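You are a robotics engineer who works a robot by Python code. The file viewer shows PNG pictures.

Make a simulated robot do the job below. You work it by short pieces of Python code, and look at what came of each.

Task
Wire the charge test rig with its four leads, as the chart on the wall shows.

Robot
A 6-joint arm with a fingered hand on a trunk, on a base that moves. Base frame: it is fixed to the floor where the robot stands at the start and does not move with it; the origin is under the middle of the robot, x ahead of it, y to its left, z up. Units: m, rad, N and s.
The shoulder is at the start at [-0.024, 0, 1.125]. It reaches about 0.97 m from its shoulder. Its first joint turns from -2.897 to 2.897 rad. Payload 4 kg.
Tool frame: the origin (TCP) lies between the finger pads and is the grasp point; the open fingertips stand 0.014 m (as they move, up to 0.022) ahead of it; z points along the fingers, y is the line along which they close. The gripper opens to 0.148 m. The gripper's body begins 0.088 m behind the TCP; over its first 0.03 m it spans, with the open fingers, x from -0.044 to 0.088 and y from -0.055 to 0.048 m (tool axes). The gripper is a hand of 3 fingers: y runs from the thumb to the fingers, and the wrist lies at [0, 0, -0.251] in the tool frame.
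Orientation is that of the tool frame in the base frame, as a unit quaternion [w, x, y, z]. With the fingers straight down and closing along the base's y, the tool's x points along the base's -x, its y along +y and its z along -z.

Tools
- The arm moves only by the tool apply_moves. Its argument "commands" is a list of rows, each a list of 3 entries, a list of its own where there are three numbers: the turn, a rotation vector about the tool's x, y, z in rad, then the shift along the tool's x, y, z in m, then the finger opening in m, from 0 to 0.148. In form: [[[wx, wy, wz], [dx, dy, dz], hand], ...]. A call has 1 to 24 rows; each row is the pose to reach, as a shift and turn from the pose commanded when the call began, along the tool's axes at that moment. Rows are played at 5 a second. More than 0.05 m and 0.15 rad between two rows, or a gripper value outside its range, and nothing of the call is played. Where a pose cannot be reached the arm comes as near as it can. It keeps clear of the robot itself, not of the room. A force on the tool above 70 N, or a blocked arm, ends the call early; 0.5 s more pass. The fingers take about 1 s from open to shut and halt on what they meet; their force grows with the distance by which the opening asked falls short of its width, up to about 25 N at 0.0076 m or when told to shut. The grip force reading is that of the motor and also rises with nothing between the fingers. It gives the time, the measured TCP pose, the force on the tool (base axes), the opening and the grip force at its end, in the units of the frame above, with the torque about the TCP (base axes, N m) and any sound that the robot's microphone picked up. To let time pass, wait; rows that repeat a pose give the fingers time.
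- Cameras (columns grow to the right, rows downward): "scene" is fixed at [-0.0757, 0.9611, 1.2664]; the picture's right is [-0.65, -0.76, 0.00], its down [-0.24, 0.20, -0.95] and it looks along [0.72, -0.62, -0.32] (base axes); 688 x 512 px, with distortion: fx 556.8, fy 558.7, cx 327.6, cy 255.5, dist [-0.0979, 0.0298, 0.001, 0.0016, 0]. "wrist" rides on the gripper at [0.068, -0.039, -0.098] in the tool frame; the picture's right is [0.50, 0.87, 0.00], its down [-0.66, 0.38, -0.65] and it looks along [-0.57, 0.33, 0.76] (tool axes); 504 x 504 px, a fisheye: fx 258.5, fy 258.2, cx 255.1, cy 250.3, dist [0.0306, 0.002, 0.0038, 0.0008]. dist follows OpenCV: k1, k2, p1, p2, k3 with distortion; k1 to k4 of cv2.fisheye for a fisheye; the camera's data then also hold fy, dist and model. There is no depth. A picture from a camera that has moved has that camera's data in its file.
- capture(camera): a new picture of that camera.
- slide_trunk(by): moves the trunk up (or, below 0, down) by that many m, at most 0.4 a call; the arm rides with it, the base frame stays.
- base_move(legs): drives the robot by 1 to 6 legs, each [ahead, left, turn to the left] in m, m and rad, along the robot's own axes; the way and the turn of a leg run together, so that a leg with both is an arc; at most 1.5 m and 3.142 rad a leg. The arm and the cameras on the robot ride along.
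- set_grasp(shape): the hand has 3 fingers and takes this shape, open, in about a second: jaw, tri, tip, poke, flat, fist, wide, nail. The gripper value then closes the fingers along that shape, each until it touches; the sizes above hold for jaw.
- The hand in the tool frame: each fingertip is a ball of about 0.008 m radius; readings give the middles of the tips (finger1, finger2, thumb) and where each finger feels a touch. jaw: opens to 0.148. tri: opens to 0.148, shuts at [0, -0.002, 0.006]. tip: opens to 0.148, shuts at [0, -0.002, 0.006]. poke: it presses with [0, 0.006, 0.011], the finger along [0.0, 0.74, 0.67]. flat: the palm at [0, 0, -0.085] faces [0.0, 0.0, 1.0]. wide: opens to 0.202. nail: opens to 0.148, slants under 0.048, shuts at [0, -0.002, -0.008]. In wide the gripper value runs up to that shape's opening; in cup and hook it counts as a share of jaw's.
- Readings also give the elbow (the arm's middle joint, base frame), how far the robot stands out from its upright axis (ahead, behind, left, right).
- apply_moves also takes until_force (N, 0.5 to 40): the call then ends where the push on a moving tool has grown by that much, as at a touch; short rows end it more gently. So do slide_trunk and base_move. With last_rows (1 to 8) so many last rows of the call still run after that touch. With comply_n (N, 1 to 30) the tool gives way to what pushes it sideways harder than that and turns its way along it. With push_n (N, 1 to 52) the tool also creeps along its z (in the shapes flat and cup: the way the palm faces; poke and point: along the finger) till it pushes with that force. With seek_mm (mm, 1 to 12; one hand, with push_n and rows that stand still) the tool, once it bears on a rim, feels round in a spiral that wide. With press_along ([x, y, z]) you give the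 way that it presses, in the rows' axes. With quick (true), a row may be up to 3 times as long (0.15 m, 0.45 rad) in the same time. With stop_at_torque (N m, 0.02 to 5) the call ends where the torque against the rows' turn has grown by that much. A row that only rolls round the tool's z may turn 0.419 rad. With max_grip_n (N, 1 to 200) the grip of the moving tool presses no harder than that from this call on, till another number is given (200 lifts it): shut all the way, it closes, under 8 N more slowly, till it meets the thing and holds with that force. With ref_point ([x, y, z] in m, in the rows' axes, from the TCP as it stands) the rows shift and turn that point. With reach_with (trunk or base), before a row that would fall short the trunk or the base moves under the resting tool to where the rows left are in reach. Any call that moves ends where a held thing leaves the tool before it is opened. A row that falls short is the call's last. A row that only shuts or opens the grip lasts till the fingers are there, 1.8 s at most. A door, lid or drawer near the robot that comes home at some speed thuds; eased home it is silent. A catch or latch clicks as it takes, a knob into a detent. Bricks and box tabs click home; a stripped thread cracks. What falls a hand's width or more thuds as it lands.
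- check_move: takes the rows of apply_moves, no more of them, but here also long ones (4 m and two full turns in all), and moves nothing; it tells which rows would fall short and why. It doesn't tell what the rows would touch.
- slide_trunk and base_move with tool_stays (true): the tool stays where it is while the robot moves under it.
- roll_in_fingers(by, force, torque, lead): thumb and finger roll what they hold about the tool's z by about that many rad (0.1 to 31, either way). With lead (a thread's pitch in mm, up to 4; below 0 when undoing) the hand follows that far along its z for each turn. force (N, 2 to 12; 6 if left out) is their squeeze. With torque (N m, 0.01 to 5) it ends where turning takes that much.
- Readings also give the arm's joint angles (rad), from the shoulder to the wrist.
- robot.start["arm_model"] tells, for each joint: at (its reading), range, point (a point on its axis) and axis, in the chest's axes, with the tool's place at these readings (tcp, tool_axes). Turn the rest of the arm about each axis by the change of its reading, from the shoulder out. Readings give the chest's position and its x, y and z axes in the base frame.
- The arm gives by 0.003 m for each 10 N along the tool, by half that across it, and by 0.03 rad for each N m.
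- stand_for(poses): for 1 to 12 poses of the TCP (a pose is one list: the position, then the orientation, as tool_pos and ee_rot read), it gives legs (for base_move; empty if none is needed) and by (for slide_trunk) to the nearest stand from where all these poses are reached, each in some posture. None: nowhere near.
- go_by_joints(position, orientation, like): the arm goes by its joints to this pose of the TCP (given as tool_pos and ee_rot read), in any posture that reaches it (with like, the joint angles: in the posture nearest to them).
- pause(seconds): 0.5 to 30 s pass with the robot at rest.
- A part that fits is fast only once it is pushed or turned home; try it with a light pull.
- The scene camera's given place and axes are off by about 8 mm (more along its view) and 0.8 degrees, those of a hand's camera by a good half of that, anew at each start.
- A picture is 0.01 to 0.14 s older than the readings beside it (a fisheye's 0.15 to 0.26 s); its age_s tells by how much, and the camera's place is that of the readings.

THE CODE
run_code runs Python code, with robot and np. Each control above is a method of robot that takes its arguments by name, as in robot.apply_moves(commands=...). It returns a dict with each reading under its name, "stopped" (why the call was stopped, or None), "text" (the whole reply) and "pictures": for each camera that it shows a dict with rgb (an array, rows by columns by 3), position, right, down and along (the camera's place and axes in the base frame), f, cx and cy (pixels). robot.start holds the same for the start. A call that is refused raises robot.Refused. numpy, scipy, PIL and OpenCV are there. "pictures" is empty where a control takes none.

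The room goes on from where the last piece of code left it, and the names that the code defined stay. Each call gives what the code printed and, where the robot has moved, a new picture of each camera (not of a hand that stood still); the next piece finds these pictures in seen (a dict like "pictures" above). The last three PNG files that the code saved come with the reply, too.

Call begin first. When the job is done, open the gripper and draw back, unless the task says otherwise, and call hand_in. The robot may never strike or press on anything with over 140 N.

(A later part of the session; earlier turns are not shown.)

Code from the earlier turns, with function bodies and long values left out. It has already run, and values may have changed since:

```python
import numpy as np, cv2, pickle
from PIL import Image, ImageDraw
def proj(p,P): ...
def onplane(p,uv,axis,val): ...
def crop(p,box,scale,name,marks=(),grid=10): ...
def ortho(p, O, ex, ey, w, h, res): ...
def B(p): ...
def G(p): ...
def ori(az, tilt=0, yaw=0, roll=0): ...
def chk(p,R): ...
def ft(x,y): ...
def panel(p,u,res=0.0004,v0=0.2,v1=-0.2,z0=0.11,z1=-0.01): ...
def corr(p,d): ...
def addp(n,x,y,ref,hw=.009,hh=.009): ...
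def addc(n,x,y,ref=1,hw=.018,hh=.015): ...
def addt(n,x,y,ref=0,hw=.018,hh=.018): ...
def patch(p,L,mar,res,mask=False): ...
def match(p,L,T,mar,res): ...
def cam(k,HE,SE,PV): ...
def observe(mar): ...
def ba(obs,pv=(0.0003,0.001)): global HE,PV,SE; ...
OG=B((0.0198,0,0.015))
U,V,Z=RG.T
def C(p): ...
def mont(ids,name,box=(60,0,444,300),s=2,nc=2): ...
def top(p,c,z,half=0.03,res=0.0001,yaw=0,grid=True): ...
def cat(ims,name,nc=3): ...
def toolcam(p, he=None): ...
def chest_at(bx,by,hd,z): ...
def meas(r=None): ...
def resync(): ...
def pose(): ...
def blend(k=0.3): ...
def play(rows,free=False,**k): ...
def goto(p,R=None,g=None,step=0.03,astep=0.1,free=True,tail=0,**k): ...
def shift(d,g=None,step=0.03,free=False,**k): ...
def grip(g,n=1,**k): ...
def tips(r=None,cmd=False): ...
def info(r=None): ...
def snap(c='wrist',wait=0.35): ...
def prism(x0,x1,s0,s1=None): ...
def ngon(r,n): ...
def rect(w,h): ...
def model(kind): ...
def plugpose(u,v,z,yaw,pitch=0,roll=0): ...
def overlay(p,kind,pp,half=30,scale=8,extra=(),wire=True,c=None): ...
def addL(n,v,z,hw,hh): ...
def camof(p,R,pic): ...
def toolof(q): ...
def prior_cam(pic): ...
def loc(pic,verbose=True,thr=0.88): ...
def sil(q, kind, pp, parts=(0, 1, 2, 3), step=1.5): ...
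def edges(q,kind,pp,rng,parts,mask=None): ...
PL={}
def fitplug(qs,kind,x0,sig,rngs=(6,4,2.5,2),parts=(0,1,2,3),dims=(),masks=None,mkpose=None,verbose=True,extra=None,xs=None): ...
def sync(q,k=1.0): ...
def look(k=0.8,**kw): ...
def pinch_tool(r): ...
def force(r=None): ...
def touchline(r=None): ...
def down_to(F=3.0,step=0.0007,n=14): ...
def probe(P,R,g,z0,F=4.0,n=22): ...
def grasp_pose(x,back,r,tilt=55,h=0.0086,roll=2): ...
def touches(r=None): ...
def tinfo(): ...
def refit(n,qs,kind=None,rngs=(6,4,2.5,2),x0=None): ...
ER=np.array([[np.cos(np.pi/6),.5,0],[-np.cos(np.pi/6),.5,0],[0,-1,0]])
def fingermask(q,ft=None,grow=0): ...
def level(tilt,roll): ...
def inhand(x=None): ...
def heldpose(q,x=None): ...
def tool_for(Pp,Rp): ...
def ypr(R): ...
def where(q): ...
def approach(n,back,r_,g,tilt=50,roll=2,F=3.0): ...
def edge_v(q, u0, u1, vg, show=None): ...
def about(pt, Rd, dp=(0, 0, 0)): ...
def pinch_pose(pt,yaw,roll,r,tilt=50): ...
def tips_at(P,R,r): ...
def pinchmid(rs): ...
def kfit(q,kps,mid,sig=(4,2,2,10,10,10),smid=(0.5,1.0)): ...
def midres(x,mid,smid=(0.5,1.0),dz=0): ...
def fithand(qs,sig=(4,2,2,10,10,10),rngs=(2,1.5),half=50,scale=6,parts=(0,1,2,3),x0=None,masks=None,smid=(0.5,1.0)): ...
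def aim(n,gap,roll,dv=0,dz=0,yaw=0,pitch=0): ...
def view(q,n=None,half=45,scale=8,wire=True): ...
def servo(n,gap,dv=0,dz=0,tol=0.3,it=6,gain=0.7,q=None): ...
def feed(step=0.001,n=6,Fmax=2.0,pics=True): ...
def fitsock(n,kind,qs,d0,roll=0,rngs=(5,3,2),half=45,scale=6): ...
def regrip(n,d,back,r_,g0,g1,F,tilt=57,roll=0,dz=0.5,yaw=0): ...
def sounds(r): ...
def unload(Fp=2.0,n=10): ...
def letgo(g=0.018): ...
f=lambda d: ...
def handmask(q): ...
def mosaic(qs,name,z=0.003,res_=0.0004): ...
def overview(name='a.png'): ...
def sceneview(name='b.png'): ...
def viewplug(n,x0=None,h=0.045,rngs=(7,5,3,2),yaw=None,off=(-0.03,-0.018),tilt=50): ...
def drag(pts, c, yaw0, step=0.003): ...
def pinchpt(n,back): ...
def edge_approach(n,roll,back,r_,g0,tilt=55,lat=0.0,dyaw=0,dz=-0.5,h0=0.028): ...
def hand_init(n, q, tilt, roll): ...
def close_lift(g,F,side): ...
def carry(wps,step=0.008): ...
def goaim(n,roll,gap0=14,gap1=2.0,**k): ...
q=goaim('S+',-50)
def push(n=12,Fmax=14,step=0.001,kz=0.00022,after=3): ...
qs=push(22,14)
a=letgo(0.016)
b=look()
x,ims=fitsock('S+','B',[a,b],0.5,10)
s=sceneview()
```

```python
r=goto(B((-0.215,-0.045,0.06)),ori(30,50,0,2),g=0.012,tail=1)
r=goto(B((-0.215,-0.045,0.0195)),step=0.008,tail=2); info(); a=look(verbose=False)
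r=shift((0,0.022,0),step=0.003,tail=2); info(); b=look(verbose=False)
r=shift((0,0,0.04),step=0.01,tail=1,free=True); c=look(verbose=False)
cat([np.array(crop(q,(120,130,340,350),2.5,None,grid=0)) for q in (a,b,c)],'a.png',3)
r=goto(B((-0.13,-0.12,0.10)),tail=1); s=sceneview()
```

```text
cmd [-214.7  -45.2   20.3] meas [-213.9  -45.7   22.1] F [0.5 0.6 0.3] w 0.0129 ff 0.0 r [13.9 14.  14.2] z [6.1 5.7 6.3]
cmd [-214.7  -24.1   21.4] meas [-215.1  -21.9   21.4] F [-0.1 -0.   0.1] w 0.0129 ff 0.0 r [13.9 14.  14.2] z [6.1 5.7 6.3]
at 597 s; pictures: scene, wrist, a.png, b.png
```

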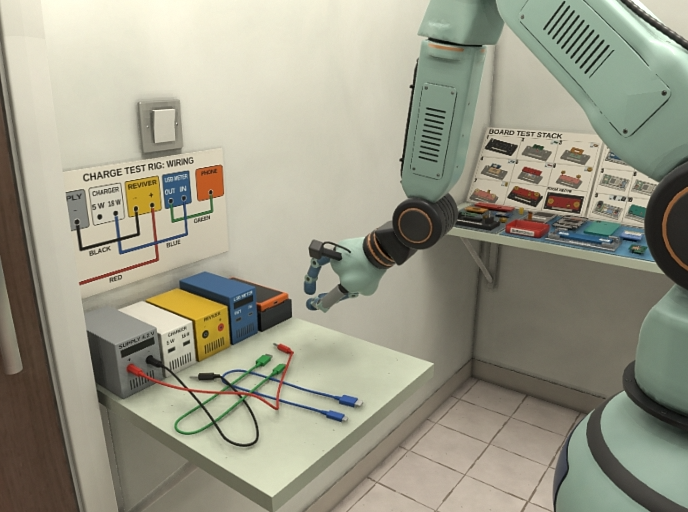

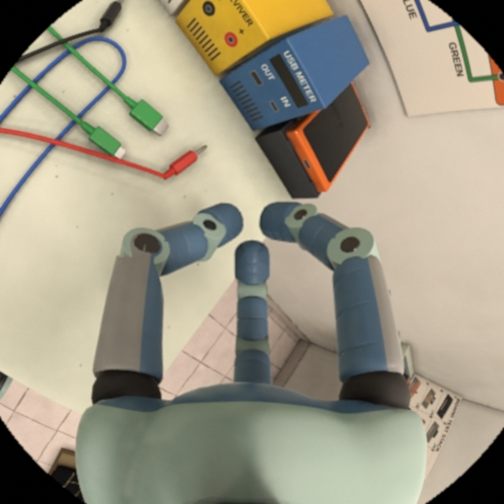

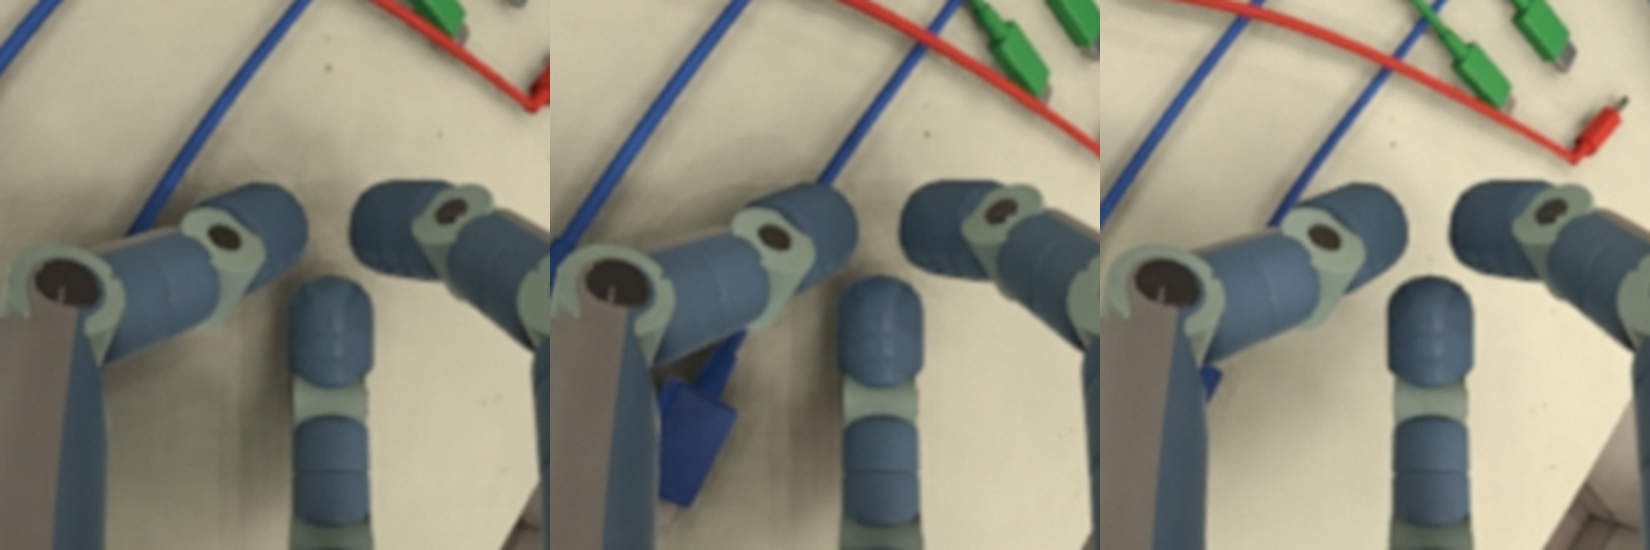

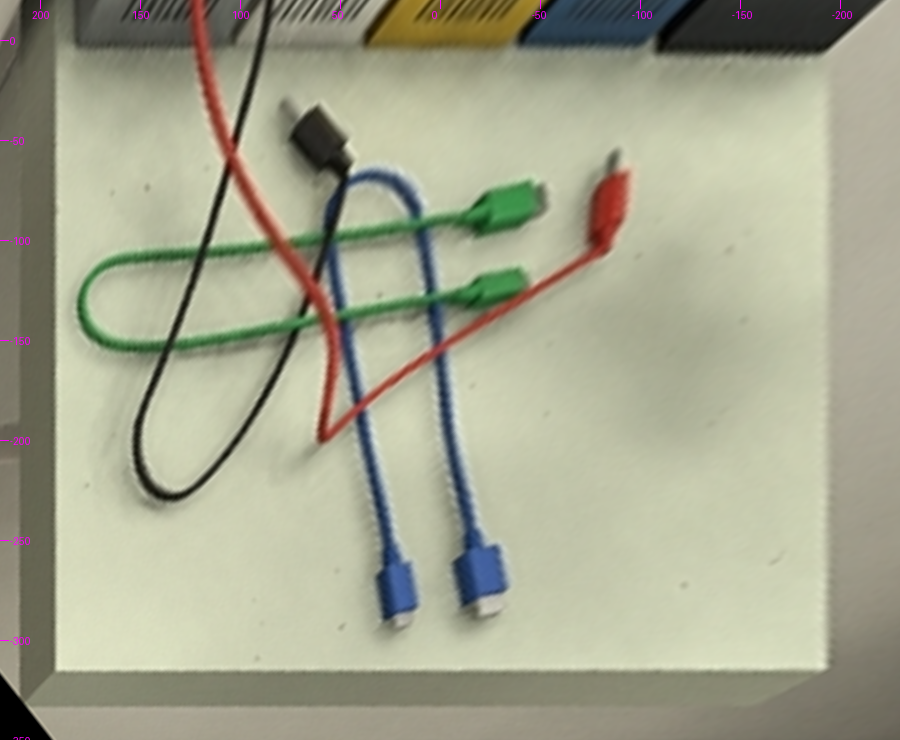

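```python
a,ims=viewplug('rL',[-75,-86,0,-7])
q1=approach('rL',0.012,0.012,0.016,tilt=50,F=2.0)
r=grip(0.004,7,max_grip_n=2); info(); tinfo()
r=drag([(-130,-105,-35),(-190,-115,-70)],pinchpt('rL',12),PL['rL'][3]); q2=look(k=0)
r=drag([(-250,-108,-90),(-290,-100,-90)],(-190,-115),-70); q3=look(k=0.5)
cat(ims+[np.array(crop(q,(200,170,300,270),4,None)) for q in (q2,q3)],'a.png',3)
```

```text
loc 230 10 marks, res 0.14 shift [ 0.76  0.05 -1.05] [-0.   1.1  0.1] tcp [-118.2 -100.    44.1] cmd [-119.1  -98.7   45.1]
fit [-74.38 -82.56   4.9   -5.75   0.01   0.01] n [92] med res px 0.10
loc 231 12 marks, res 0.14 shift [-0.17 -1.22  0.93] [0.4 1.4 1.1] tcp [-85.8 -81.3  35.8] cmd [-87.1 -81.6  35. ]
loc 232 12 marks, res 0.14 shift [ 0.02 -0.86 -0.41] [-0.4  2.8  1.4] tcp [-87.8 -80.7  24.2] cmd [-87.1 -81.6  23. ]
cmd [-87.1 -81.6  17.9] meas [-88.6 -81.7  18.4] F [-0.1  0.5  2.4] w 0.0147 ff 0.1 r [15.3 15.5 15.7] z [5.4 5.1 6.1]
    touch: [-, [-0.0211, 0.007, 0.0109], [-0.0051, -0.0172, 0.0151]]
   tips [[-74.8, -84.1, 26.6], [-90.9, -94.6, 8.8], [-87.7, -67.9, 8.8]] contacts (rig axes, from tip) [None, [-0.5, -2.8, -9.4], [3.6, -1.1, -9.6]]
loc 233 10 marks, res 0.16 shift [-0.26  0.17  0.24] [-0.4  0.7  0.8] tcp [-88.2 -82.4  18.9] cmd [-87.1 -81.6  17.9]
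cmd [-87.1 -81.6  17.9] meas [-87.5 -79.6  17.3] F [-0.3  0.   1.1] w 0.0069 ff 2.3 r [11.  12.5 11.7] z [5.1 6.3 5.7]
    touch: [-, [-0.0087, 0.0009, 0.0082], [-0.0055, -0.0086, 0.0083]]
   tips [[-76.6, -81.2, 22.4], [-86.9, -91.0, 9.1], [-86.0, -69.5, 9.3]] contacts (rig axes, from tip) [None, [0.7, 6.4, -2.7], [-0.4, -5.1, -4.1]]
drag (-130, -105, -35) F [0.8 1.2 3.7] ff 1.4 [11.  12.2 11.5] [0, 1, 1]
drag (-190, -115, -70) F [ 1.2 -0.6  2.7] ff 1.6 [11.  11.2 11.5] [0, 1, 1]
loc 234 0 marks, res 0.00 shift [0. 0. 0.] [0. 0. 0.] tcp [-189.7 -114.1   18.4] cmd [-190.5 -114.4   17.9]
drag (-250, -108, -90) F [ 1.4 -0.7  3. ] ff 1.9 [11.  11.2 11.5] [0, 1, 1]
drag (-290, -100, -90) F [2.3 0.6 3.4] ff 2.0 [11.  11.2 11.5] [0, 1, 1]
loc 235 0 marks, res 0.00 shift [0. 0. 0.] [0. 0. 0.] tcp [-291.4  -98.3   18.2] cmd [-290.3  -99.3   17.9]
at 622 s; pictures: scene, wrist, a.png
```

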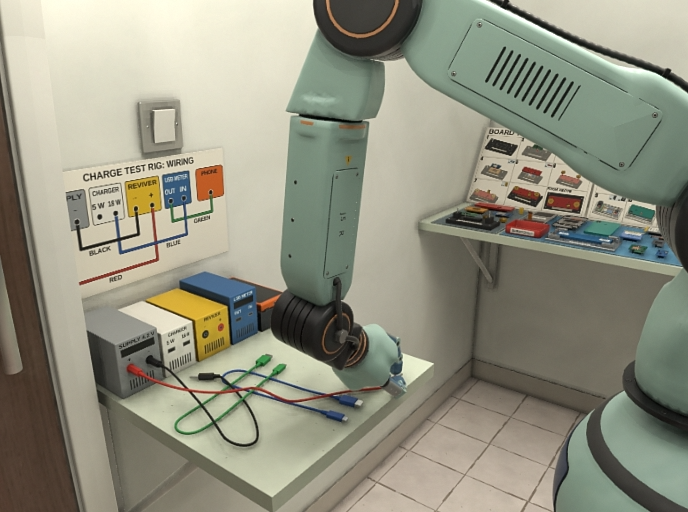

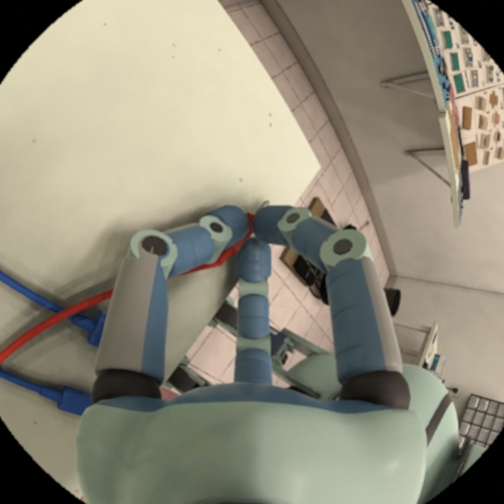

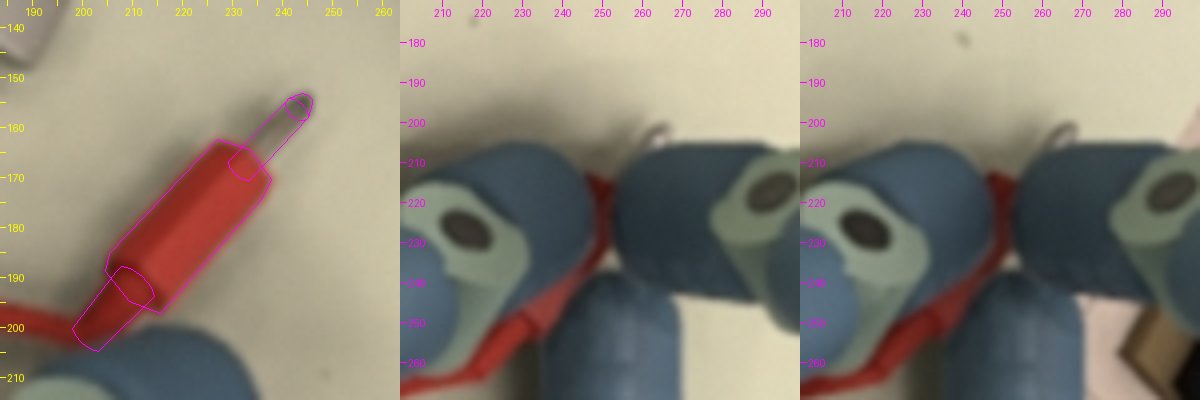

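```python
def edge_u(q,v0,v1,ug=-0.31):
    a=ortho(q,B((ug+0.008,v1,0)),-U,-V,0.016,v1-v0,0.0001).astype(float); out=[]
    n=4; h=a.shape[0]//n
    for i in range(n):
        pr=a[i*h:(i+1)*h].mean(0); d=np.linalg.norm(pr[6:]-pr[:-6],axis=1); j=d.argmax(); out.append((ug+0.008-(j+3)*0.0001)*1000)
    return np.round(out,1)
print(edge_u(q3,-0.19,-0.15), G(onplane(q3,(267,202),2,OG[2]+0.005))*1000)
r=shift((-0.012,0,0),step=0.002,tail=2); info()
r=grip(0.02,3); info(); a=look(k=0.5)
ims=refit('rL',[a],x0=[-304,-111,0,-92],rngs=(7,5,3,2)); print(edge_u(a,-0.19,-0.15))
r=shift((0,0,0.03),step=0.006,tail=1,free=True)
cat(ims,'a.png',1)
```

```text
[-317.5 -313.1 -313.1 -313.2] [-291.6258 -129.5166    5.    ]
cmd [-302.8  -98.8   18.1] meas [-300.4  -99.1   18.2] F [1.8 0.1 3.3] w 0.0078 ff 1.9 r [11.  11.3 11.5] z [5.1 5.6 5.6]
    touch: [-, [-0.0075, -0.0002, 0.0066], [-0.0053, -0.0081, 0.0076]]
cmd [-302.8  -98.8   18.1] meas [-301.   -99.4   18.8] F [-0.4 -0.1  1.7] w 0.0194 ff 0.1 r [17.9 17.8 17.2] z [5.9 6.1 5.8]
    touch: [-, -, [-0.0049, -0.0172, 0.0151]]
loc 236 0 marks, res 0.00 shift [0. 0. 0.] [0. 0. 0.] tcp [-301.6 -100.2   19.2] cmd [-302.8  -98.8   18.1]
fit [-303.6  -113.91    4.89  -88.01    0.01   -0.02] n [77] med res px 0.78
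[-317.6 -311.  -311.  -310.9]
at 628 s; pictures: scene, wrist, a.png
```

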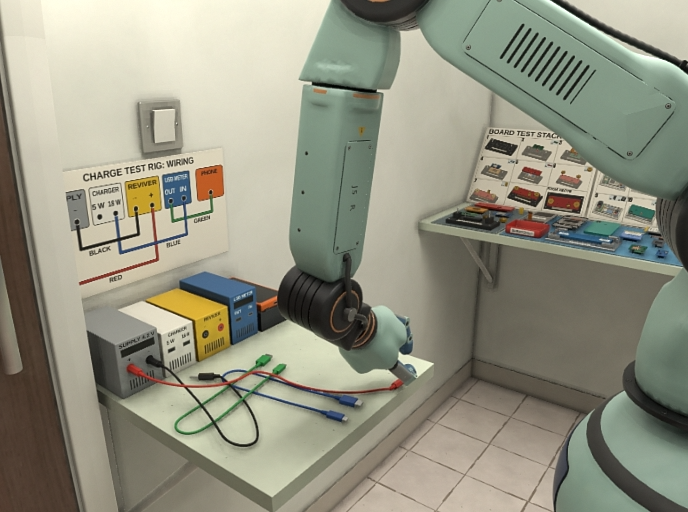

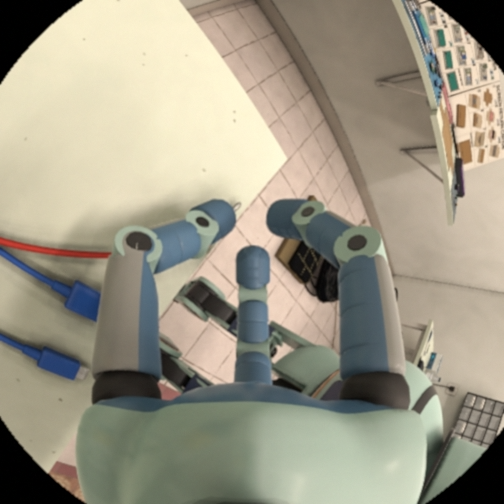

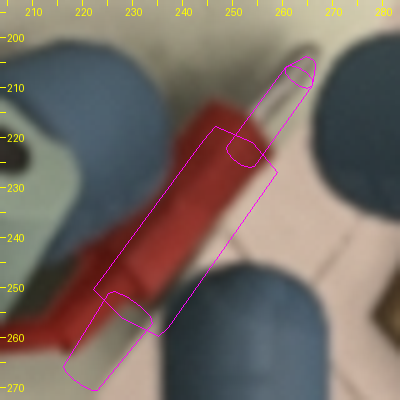

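```python
r=shift((0,0,0.05),step=0.02,free=True)
a,ims=viewplug('gA',[-82,-41,0,-79],off=(-0.03,-0.025),h=0.05)
ims+=refit('gC',[a])
cat(ims,'a.png',2)
```

```text
loc 237 6 marks, res 0.11 shift [-0.56 -0.99  1.06] [ 1.2  0.1 -1.4] tcp [-113.    -4.5   50. ] cmd [-113.5   -3.9   49.7]
fit [-82.4  -41.7    4.15 -78.19  -0.03  -0.01] n [96] med res px 0.21
fit [-121.88  -37.42    3.59  -77.12   -0.01    0.  ] n [54] med res px 0.21
at 631 s; pictures: scene, wrist, a.png
```

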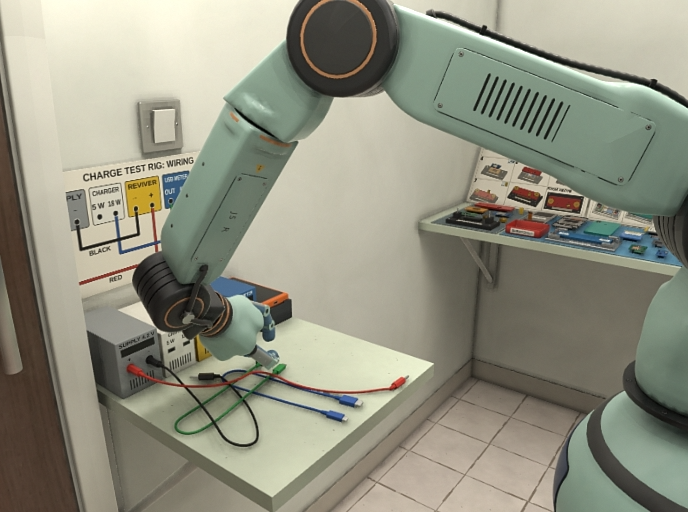

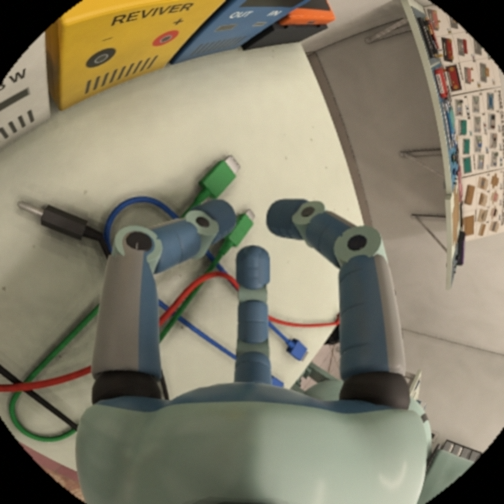

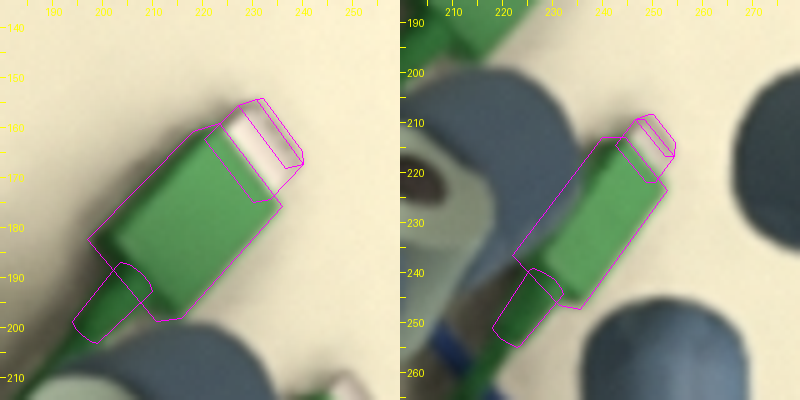

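```python
q1=approach('gA',0.012,0.016,0.025,tilt=50,F=2.0)
r=grip(0.008,7,max_grip_n=2.5); info(); tinfo()
r=drag([(-80,-85,-78),(-100,-130,-45),(-110,-170,-10),(-90,-186,0)],pinchpt('gA',12),PL['gA'][3]); q3=look(k=0.5)
ims=refit('gA',[q3],x0=[-78,-186,0,0],rngs=(7,5,3,2)); print(edge_v(q3,-0.04,-0.008,-0.2))
cat(ims,'a.png',1)
```

```text
loc 238 3 marks, res 0.03 shift [-0.64 -0.94  0.12] [ 0.4 -0.5 -1. ] tcp [-86.4 -31.6  37.5] cmd [-85.1 -30.6  36.6]
loc 239 4 marks, res 0.18 shift [-0.44 -0.13 -0.65] [ 2.3 -0.5 -1.3] tcp [-85.6 -32.1  24.6] cmd [-85.1 -30.6  24.6]
cmd [-85.1 -30.6  20.9] meas [-84.5 -29.9  22.9] F [-0.3 -1.8  9.3] w 0.0244 ff 0.0 r [20.2 18.6 19.7] z [6.1 6.5 5.3]
    touch: [-, [-0.037, 0.016, -0.0044], -]
   tips [[-80.8, -47.2, 34.4], [-100.8, -33.3, 12.3], [-68.0, -24.1, 12.5]] contacts (rig axes, from tip) [None, [-18.8, 15.3, -6.0], None]
loc 240 3 marks, res 0.08 shift [-0.11 -0.46 -0.29] [-0.3 -0.2 -1.1] tcp [-85.5 -31.3  23.7] cmd [-85.1 -30.6  20.9]
cmd [-85.1 -30.6  20.9] meas [-84.9 -29.5  21.3] F [-0.   0.1  3.6] w 0.0124 ff 2.6 r [10.  13.  11.3] z [4.  5.8 5.7]
    touch: [-, [-0.0108, 0.0026, 0.0124], [-0.0054, -0.0118, 0.0088]]
   tips [[-83.0, -38.8, 26.4], [-96.3, -33.9, 14.1], [-75.1, -27.8, 13.3]] contacts (rig axes, from tip) [None, [5.4, -1.3, -7.2], [-1.9, 0.1, -5.5]]
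drag (-80, -85, -78) F [-0.3  1.   3.1] ff 2.6 [10.  13.4 11.8] [0, 1, 1]
drag (-100, -130, -45) F [0.9 1.  4.1] ff 2.6 [10.  13.8 10.7] [0, 1, 1]
drag (-110, -170, -10) F [0.4 3.3 6.2] ff 2.2 [10.  13.8 10.7] [0, 1, 1]
drag (-90, -186, 0) F [-0.4  1.3  3.4] ff 2.5 [10.  13.6 10.7] [0, 1, 1]
loc 241 1 marks, res 0.00 shift [0. 0. 0.] [0. 0. 0.] tcp [ -89.8 -185.6   21.8] cmd [ -89.5 -186.3   20.9]
fit [ -80.37 -185.26    4.19   -7.08    0.      0.  ] n [44] med res px 0.41
[-200.2 -200.2 -200.2 -200.1]
at 653 s; pictures: scene, wrist, a.png
```

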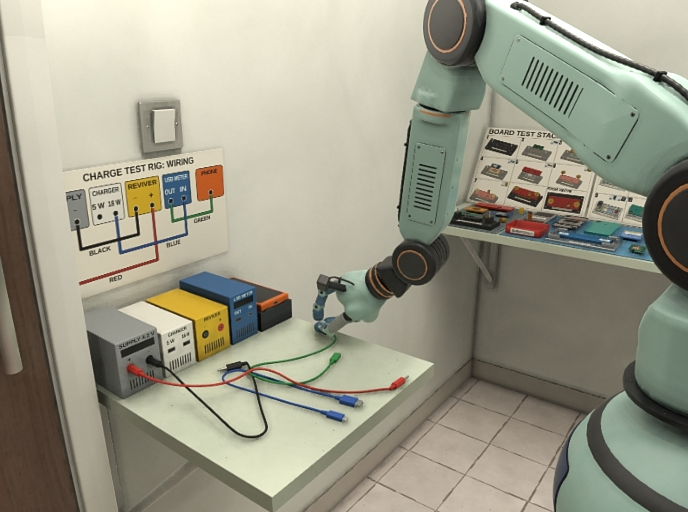

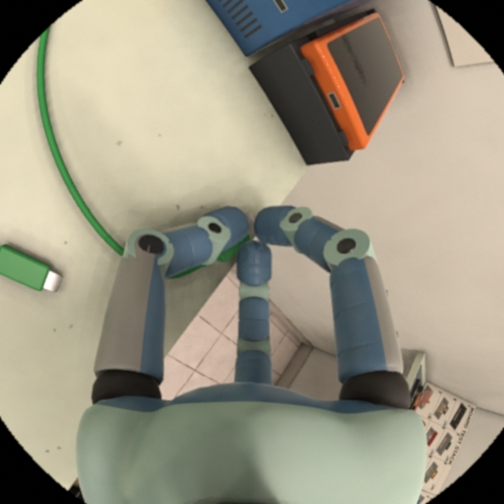

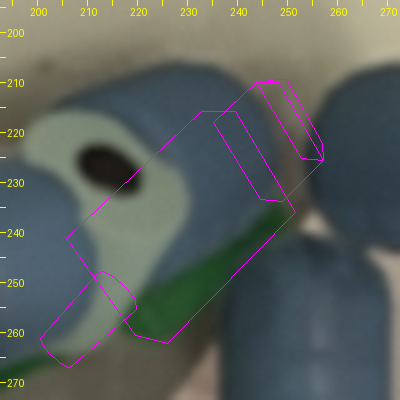

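```python
info(); tinfo()
r=shift((0,0,0.002),step=0.001,tail=2); info(); tinfo()
r=grip(0.02,3); 
r=shift((0,0,0.012),step=0.004,tail=1); info()
r=shift((-0.02,-0.012,0.02),step=0.01,tail=2); a=look()
Image.fromarray(a['rgb']).resize((1008,1008),Image.BICUBIC).save('a.png'); s_=sceneview('b.png')
```

```text
cmd [ -89.6 -186.    21.3] meas [ -90.2 -184.6   21.5] F [-0.4  1.3  3.4] w 0.0124 ff 2.5 r [10.  13.7 10.7] z [4.  4.8 4.9]
    touch: [-, [-0.011, 0.0039, 0.012], [-0.0048, -0.0126, 0.0108]]
   tips [[-80.7, -184.8, 26.6], [-90.3, -196.7, 13.5], [-89.5, -174.8, 15.1]] contacts (rig axes, from tip) [None, [4.5, 3.6, -5.8], [0.8, -0.9, -8.3]]
cmd [ -89.6 -186.    23.3] meas [ -89.1 -185.5   23. ] F [-0.5 -0.1  0.3] w 0.0124 ff 2.8 r [10.  12.7 10.7] z [4.  5.  4.9]
    touch: [-, [-0.0121, 0.0024, 0.013], [-0.0044, -0.0121, 0.0131]]
   tips [[-79.6, -185.6, 28.1], [-88.6, -196.8, 15.5], [-88.4, -175.6, 16.6]] contacts (rig axes, from tip) [None, [3.4, 3.7, -8.2], [2.9, -1.1, -9.3]]
cmd [ -89.6 -186.    35.3] meas [ -88.4 -185.2   36.1] F [-0.7  0.2  0.9] w 0.0188 ff 0.1 r [17.8 17.9 17.4] z [5.8 5.6 5.5]
loc 242 1 marks, res 0.00 shift [0. 0. 0.] [0. 0. 0.] tcp [-108.6 -196.2   55.4] cmd [-109.6 -198.    55.3]
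at 659 s; pictures: scene, wrist, a.png, b.png
```

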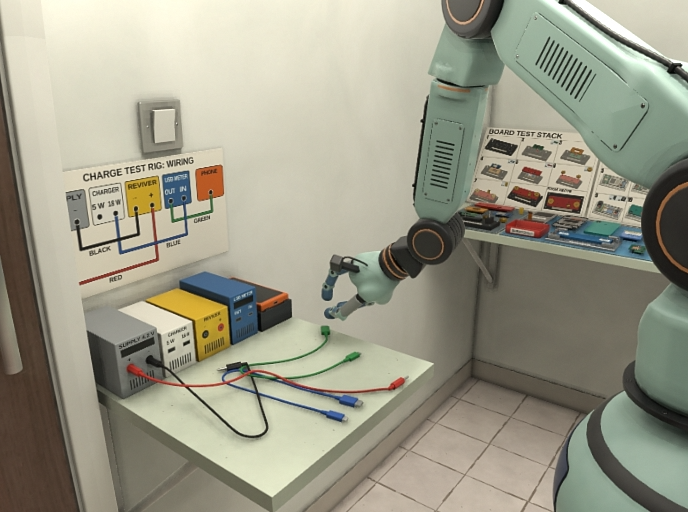

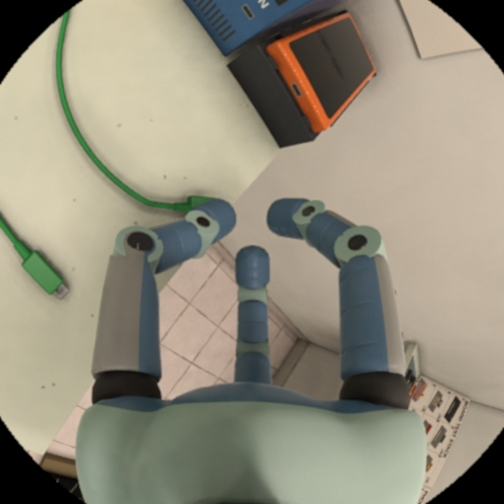

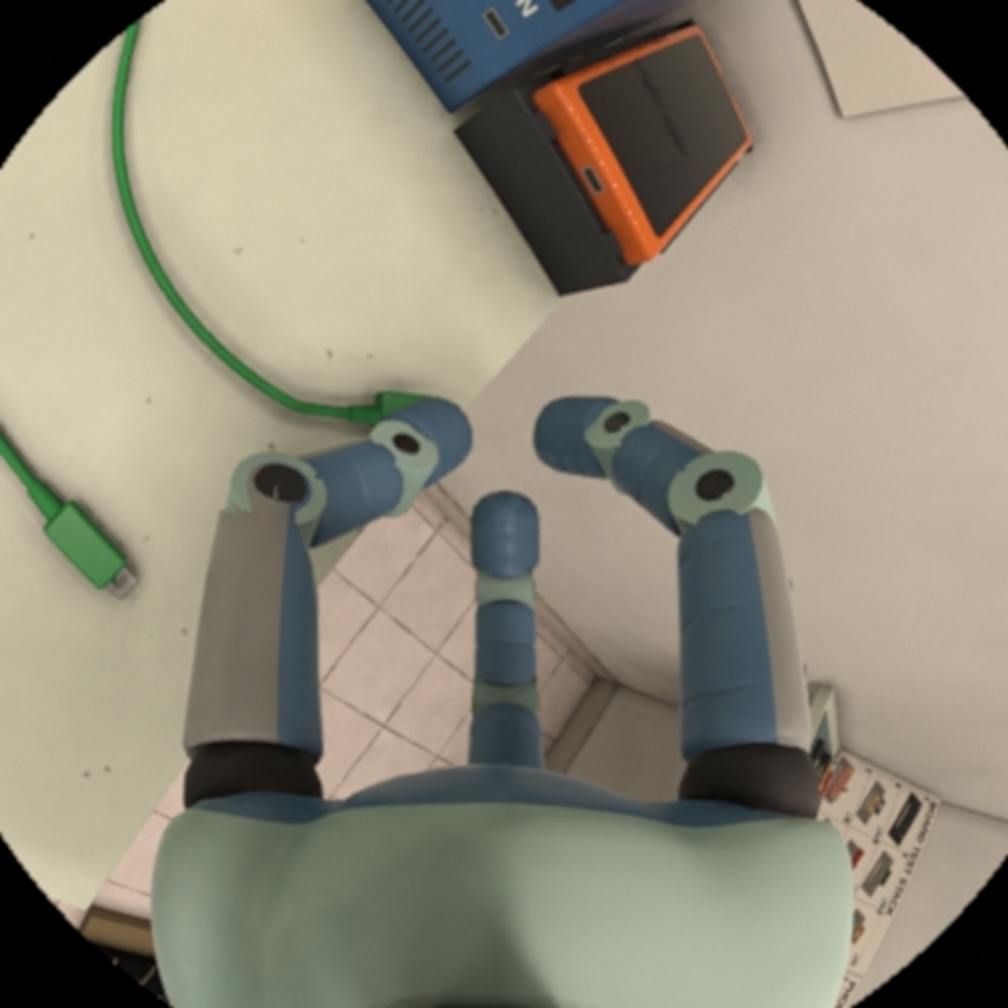

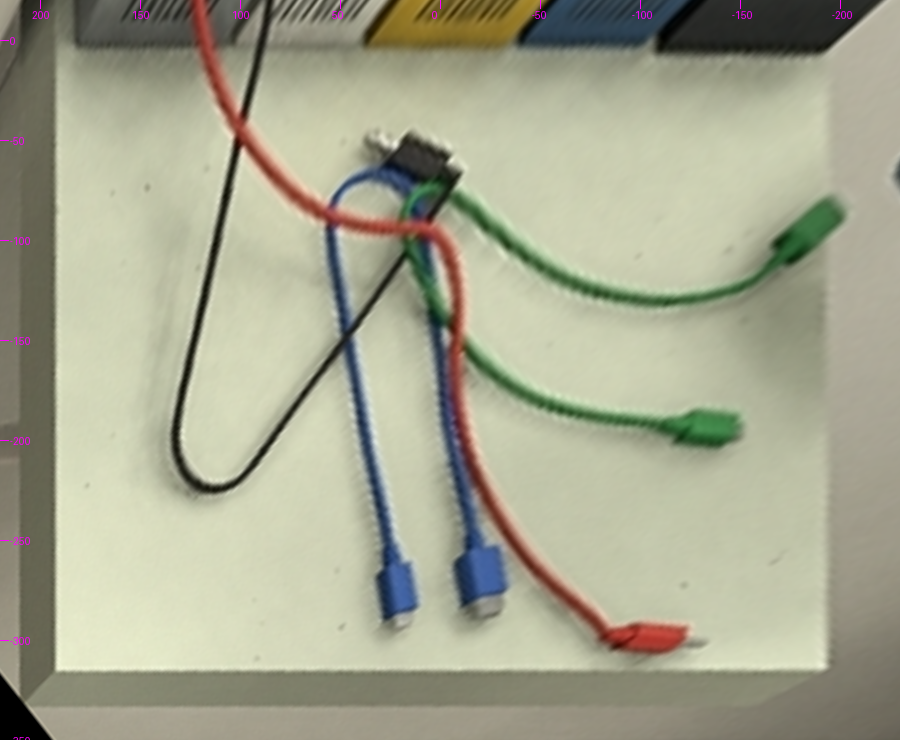

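```python
r=goto(B((-0.12,-0.2,0.085)),ori(30,50,0,2),tail=1)
r=goto(B((-0.125,-0.035,0.075)),ori(30,50,0,2),tail=2); a=look()
r=goto(B((-0.10,-0.06,0.055)),ori(30,45,0,10),tail=2); b=look()
c=proj(a,B((-0.08,0.01,0.005))); d=proj(b,B((-0.08,0.01,0.005))); print(c,d)
crop(a,(int(c[0])-80,int(c[1])-80,int(c[0])+80,int(c[1])+80),6,'a.png'); crop(b,(int(d[0])-80,int(d[1])-80,int(d[0])+80,int(d[1])+80),6,'b.png')
crop(seen['scene'],(190,335,310,415),8,'c.png')
```

```text
loc 244 16 marks, res 0.08 shift [-0.4   0.75  0.12] [0.1 0.5 0.6] tcp [-127.7  -36.4   73.6] cmd [-125.7  -35.3   74.4]
loc 245 14 marks, res 0.25 shift [-0.29 -1.07 -0.93] [1.  2.  0.8] tcp [-98.2 -59.7  54.6] cmd [-99.7 -59.3  55. ]
[196.9421 144.9373] [166.1178 144.7899]
at 663 s; pictures: scene, wrist, a.png, b.png, c.png
```

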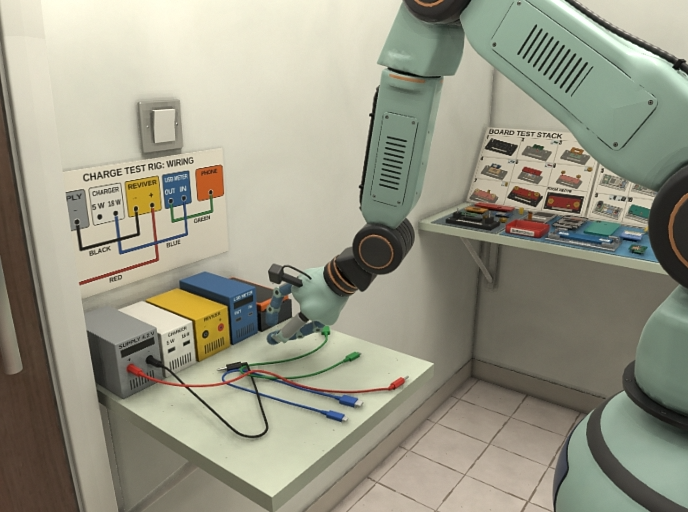

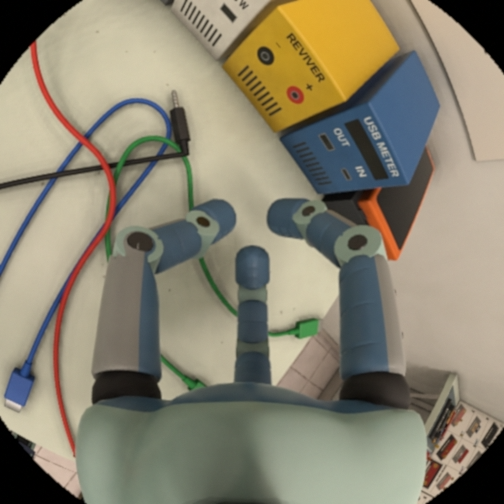

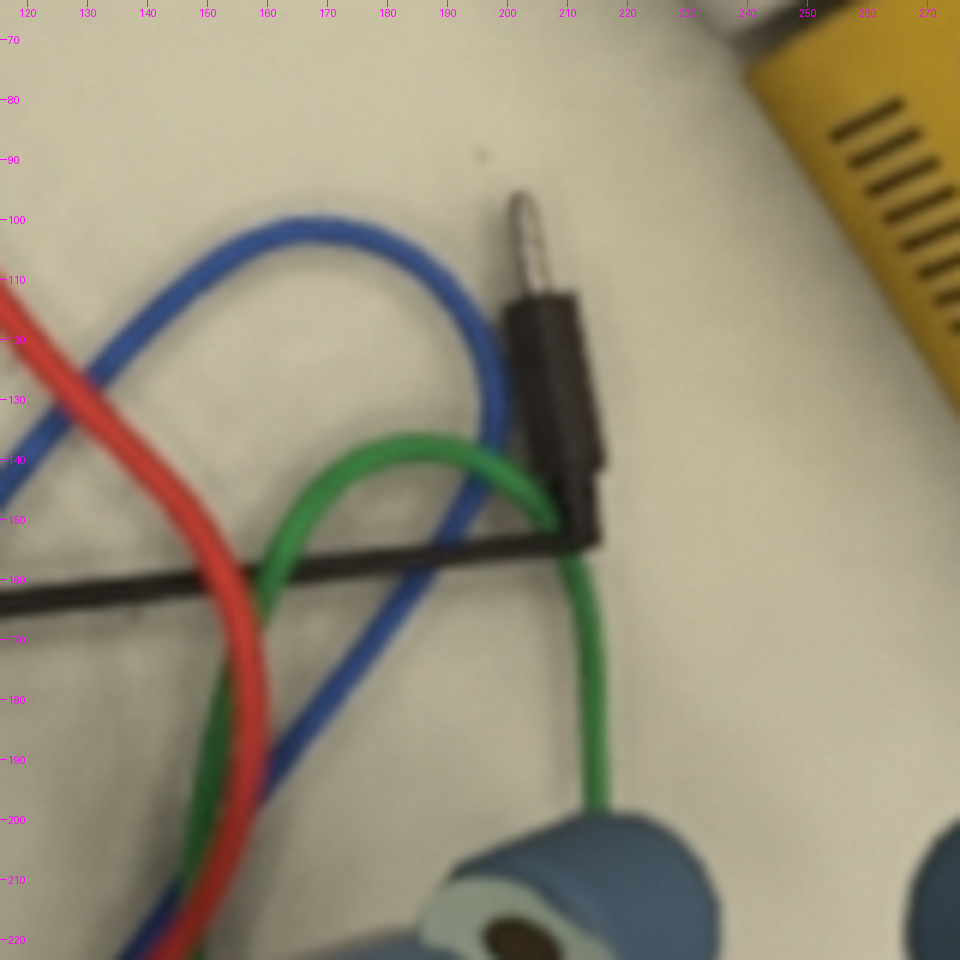

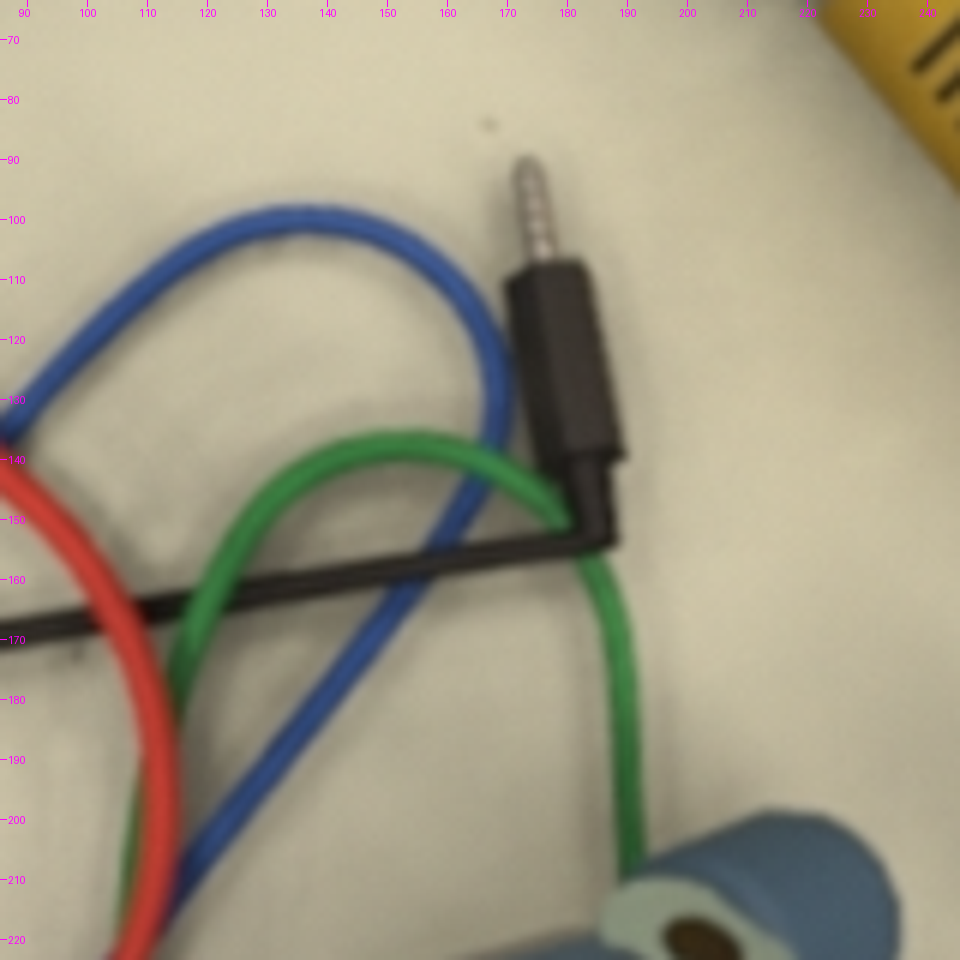

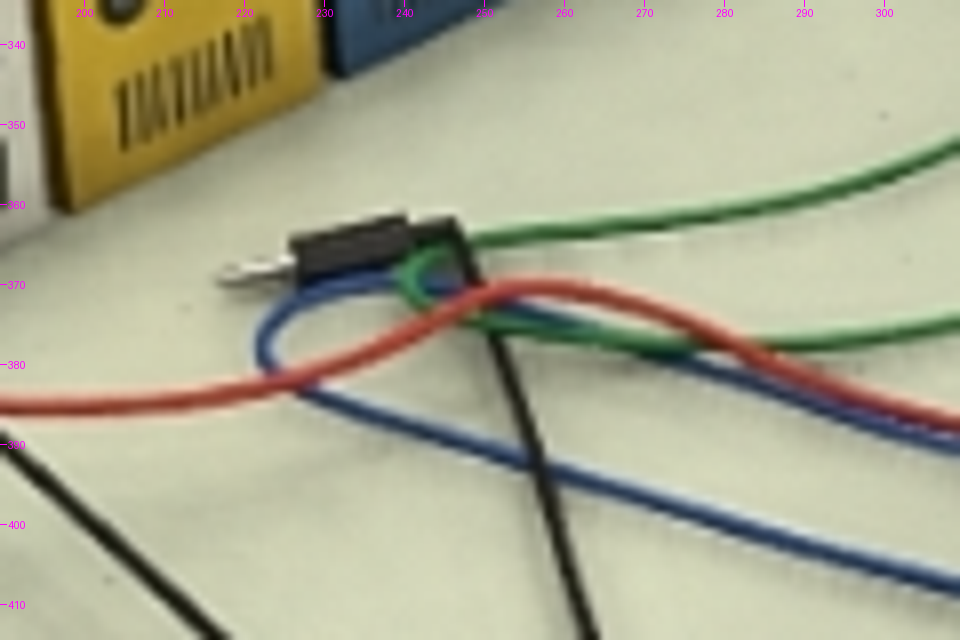

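```python
r=goto(B((-0.11,-0.12,0.07)),ori(30,50,-10,2),tail=1)
a,ims=viewplug('gA',[-85,-193,4.2,-48,0,0],yaw=-30,off=(-0.028,-0.025))
print(edge_v(a,-0.07,-0.03,-0.2),edge_v(a,-0.15,-0.11,-0.2))
cat([ims[0],cv2.resize(top(a,(-0.09,-0.19),0.0075,half=0.04,res=0.0002),(ims[0].shape[1],ims[0].shape[0]))],'a.png',2)
```

```text
loc 246 1 marks, res 0.00 shift [0. 0. 0.] [0. 0. 0.] tcp [-131.7 -193.9   45.8] cmd [-131.9 -194.1   45.2]
fit [ -88.1  -190.81    4.23  -47.51   -0.04    0.04] n [93] med res px 0.31
[-199.  -198.9 -198.9 -198.9] [-195.  -200.2 -202.8 -198.8]
at 665 s; pictures: scene, wrist, a.png
```

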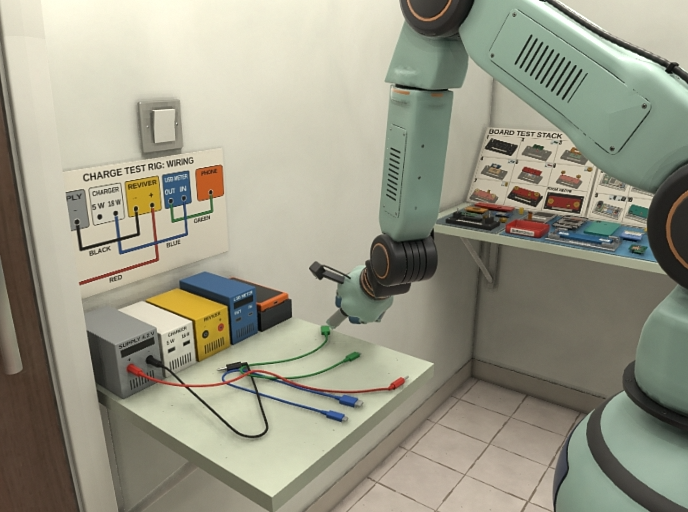

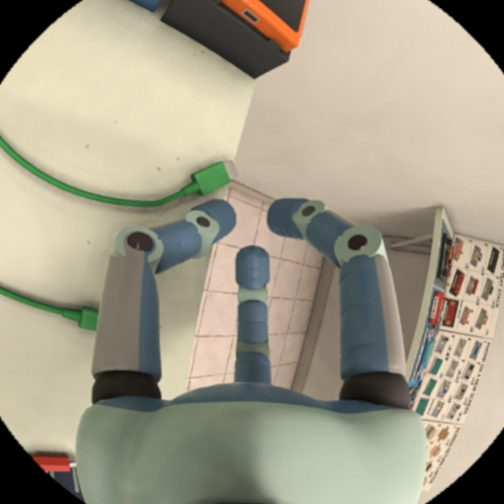

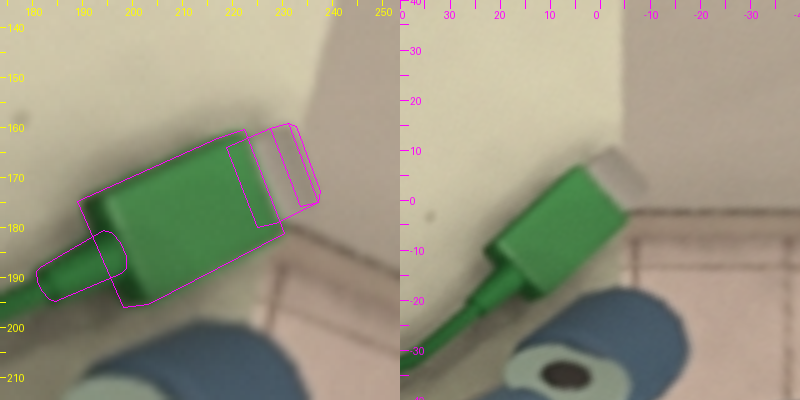

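```python
q=approach('gA',0.012,0.016,0.025,tilt=50,F=2.0)
ims=refit('gA',[q],rngs=(4,3,2))
print(tips().round(4))
r=grip(0.004,7,max_grip_n=2); info(); tinfo(); b=look(k=0)
cat([ims[0],refit('gA',[b],rngs=(4,3,2))[0]],'a.png',2)
```

```text
loc 247 1 marks, res 0.00 shift [0. 0. 0.] [0. 0. 0.] tcp [ -94.8 -183.3   37.4] cmd [ -96.1 -182.6   36.6]
loc 248 1 marks, res 0.00 shift [0. 0. 0.] [0. 0. 0.] tcp [ -97.3 -183.    24.1] cmd [ -96.1 -182.6   24.6]
cmd [ -96.1 -182.6   19.5] meas [ -96.7 -181.8   21.2] F [-0.1  0.1  3.1] w 0.0244 ff 0.0 r [20.9 20.  19.6] z [5.7 5.9 6.3]
    touch: [-, [-0.0242, 0.0097, 0.0114], [-0.0044, -0.0224, 0.015]]
   tips [[-84.5, -194.6, 33.7], [-110.4, -192.2, 9.4], [-84.8, -169.1, 10.2]] contacts (rig axes, from tip) [None, [-1.9, -1.8, -8.6], [2.7, -2.1, -9.6]]
loc 249 1 marks, res 0.00 shift [0. 0. 0.] [0. 0. 0.] tcp [ -96.3 -183.3   21.3] cmd [ -96.1 -182.6   19.5]
fit [ -88.68 -192.27    4.14  -49.65   -0.03    0.01] n [85] med res px 0.35
[[-0.0845 -0.1946  0.0337]
 [-0.1104 -0.1922  0.0094]
 [-0.0848 -0.1691  0.0102]]
cmd [ -96.1 -182.6   19.5] meas [ -96.5 -182.3   20.1] F [-0.1 -0.   0.9] w 0.0149 ff 1.7 r [11.4 16.9 15.8] z [3.5 6.2 5.5]
    touch: [-, [-0.0109, 0.003, 0.007], [-0.0038, -0.0115, 0.0071]]
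   tips [[-89.9, -189.9, 26.7], [-107.4, -191.9, 9.4], [-86.7, -172.2, 11.0]] contacts (rig axes, from tip) [None, [5.5, 4.2, -0.2], [-3.7, -4.1, -2.0]]
loc 250 1 marks, res 0.00 shift [0. 0. 0.] [0. 0. 0.] tcp [ -97.2 -183.    20.6] cmd [ -96.1 -182.6   19.5]
fit [ -88.95 -193.23    4.15  -48.52   -0.01    0.  ] n [65] med res px 0.43
at 674 s; pictures: scene, wrist, a.png
```

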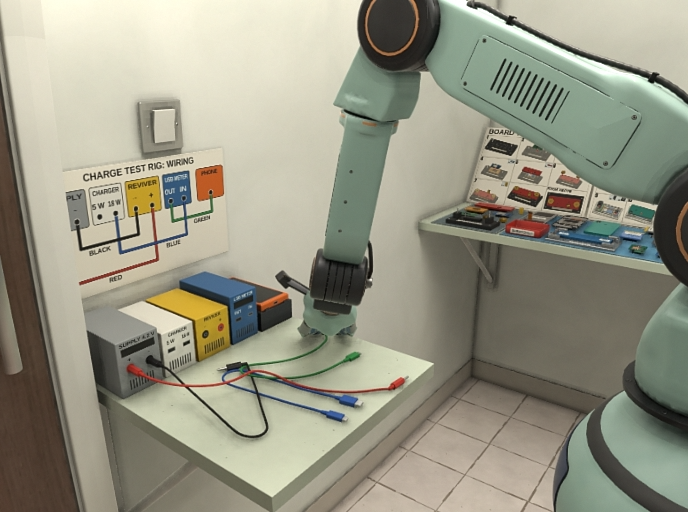

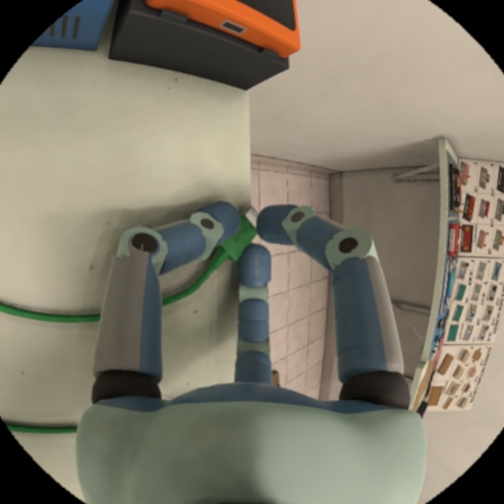

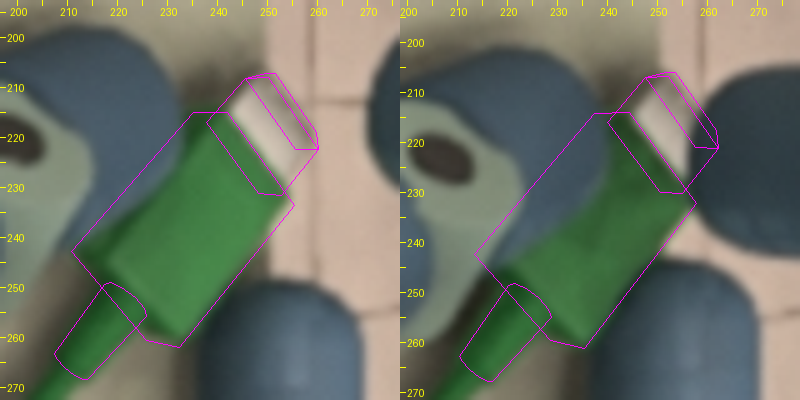

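```python
c=pinchpt('gA',12); print(c)
r=drag([(-103,-188,-28),(-106,-194,-5),(-98,-196,4),(-90,-196,3)],c,-47.5)
b=look(k=0); ims=refit('gA',[b],x0=[-78,-196,4.2,0,0,0],rngs=(6,4,3,2)); print(edge_v(b,-0.06,-0.03,-0.2))
cat(ims,'a.png',1)
```

```text
[ -96.9    -184.2394]
drag (-103, -188, -28) F [ 0.4 -0.2  0. ] ff 2.1 [11.4 15.8 15.8] [0, 1, 1]
drag (-106, -194, -5) F [-0.9  0.2  0.3] ff 2.6 [11.4 15.8 15.8] [0, 1, 1]
drag (-98, -196, 4) F [1.3 1.5 1.2] ff 1.5 [11.4 16.8 15.8] [0, 1, 1]
drag (-90, -196, 3) F [ 0.7 -0.2  0.3] ff 1.9 [11.4 16.8 15.8] [0, 1, 1]
loc 251 1 marks, res 0.00 shift [0. 0. 0.] [0. 0. 0.] tcp [ -91.4 -195.    20. ] cmd [ -90.8 -194.3   19.5]
fit [ -78.97 -195.08    4.16   -0.78   -0.      0.  ] n [61] med res px 0.24
[-200.2 -200.2 -205.1 -199.6]
at 680 s; pictures: scene, wrist, a.png
```

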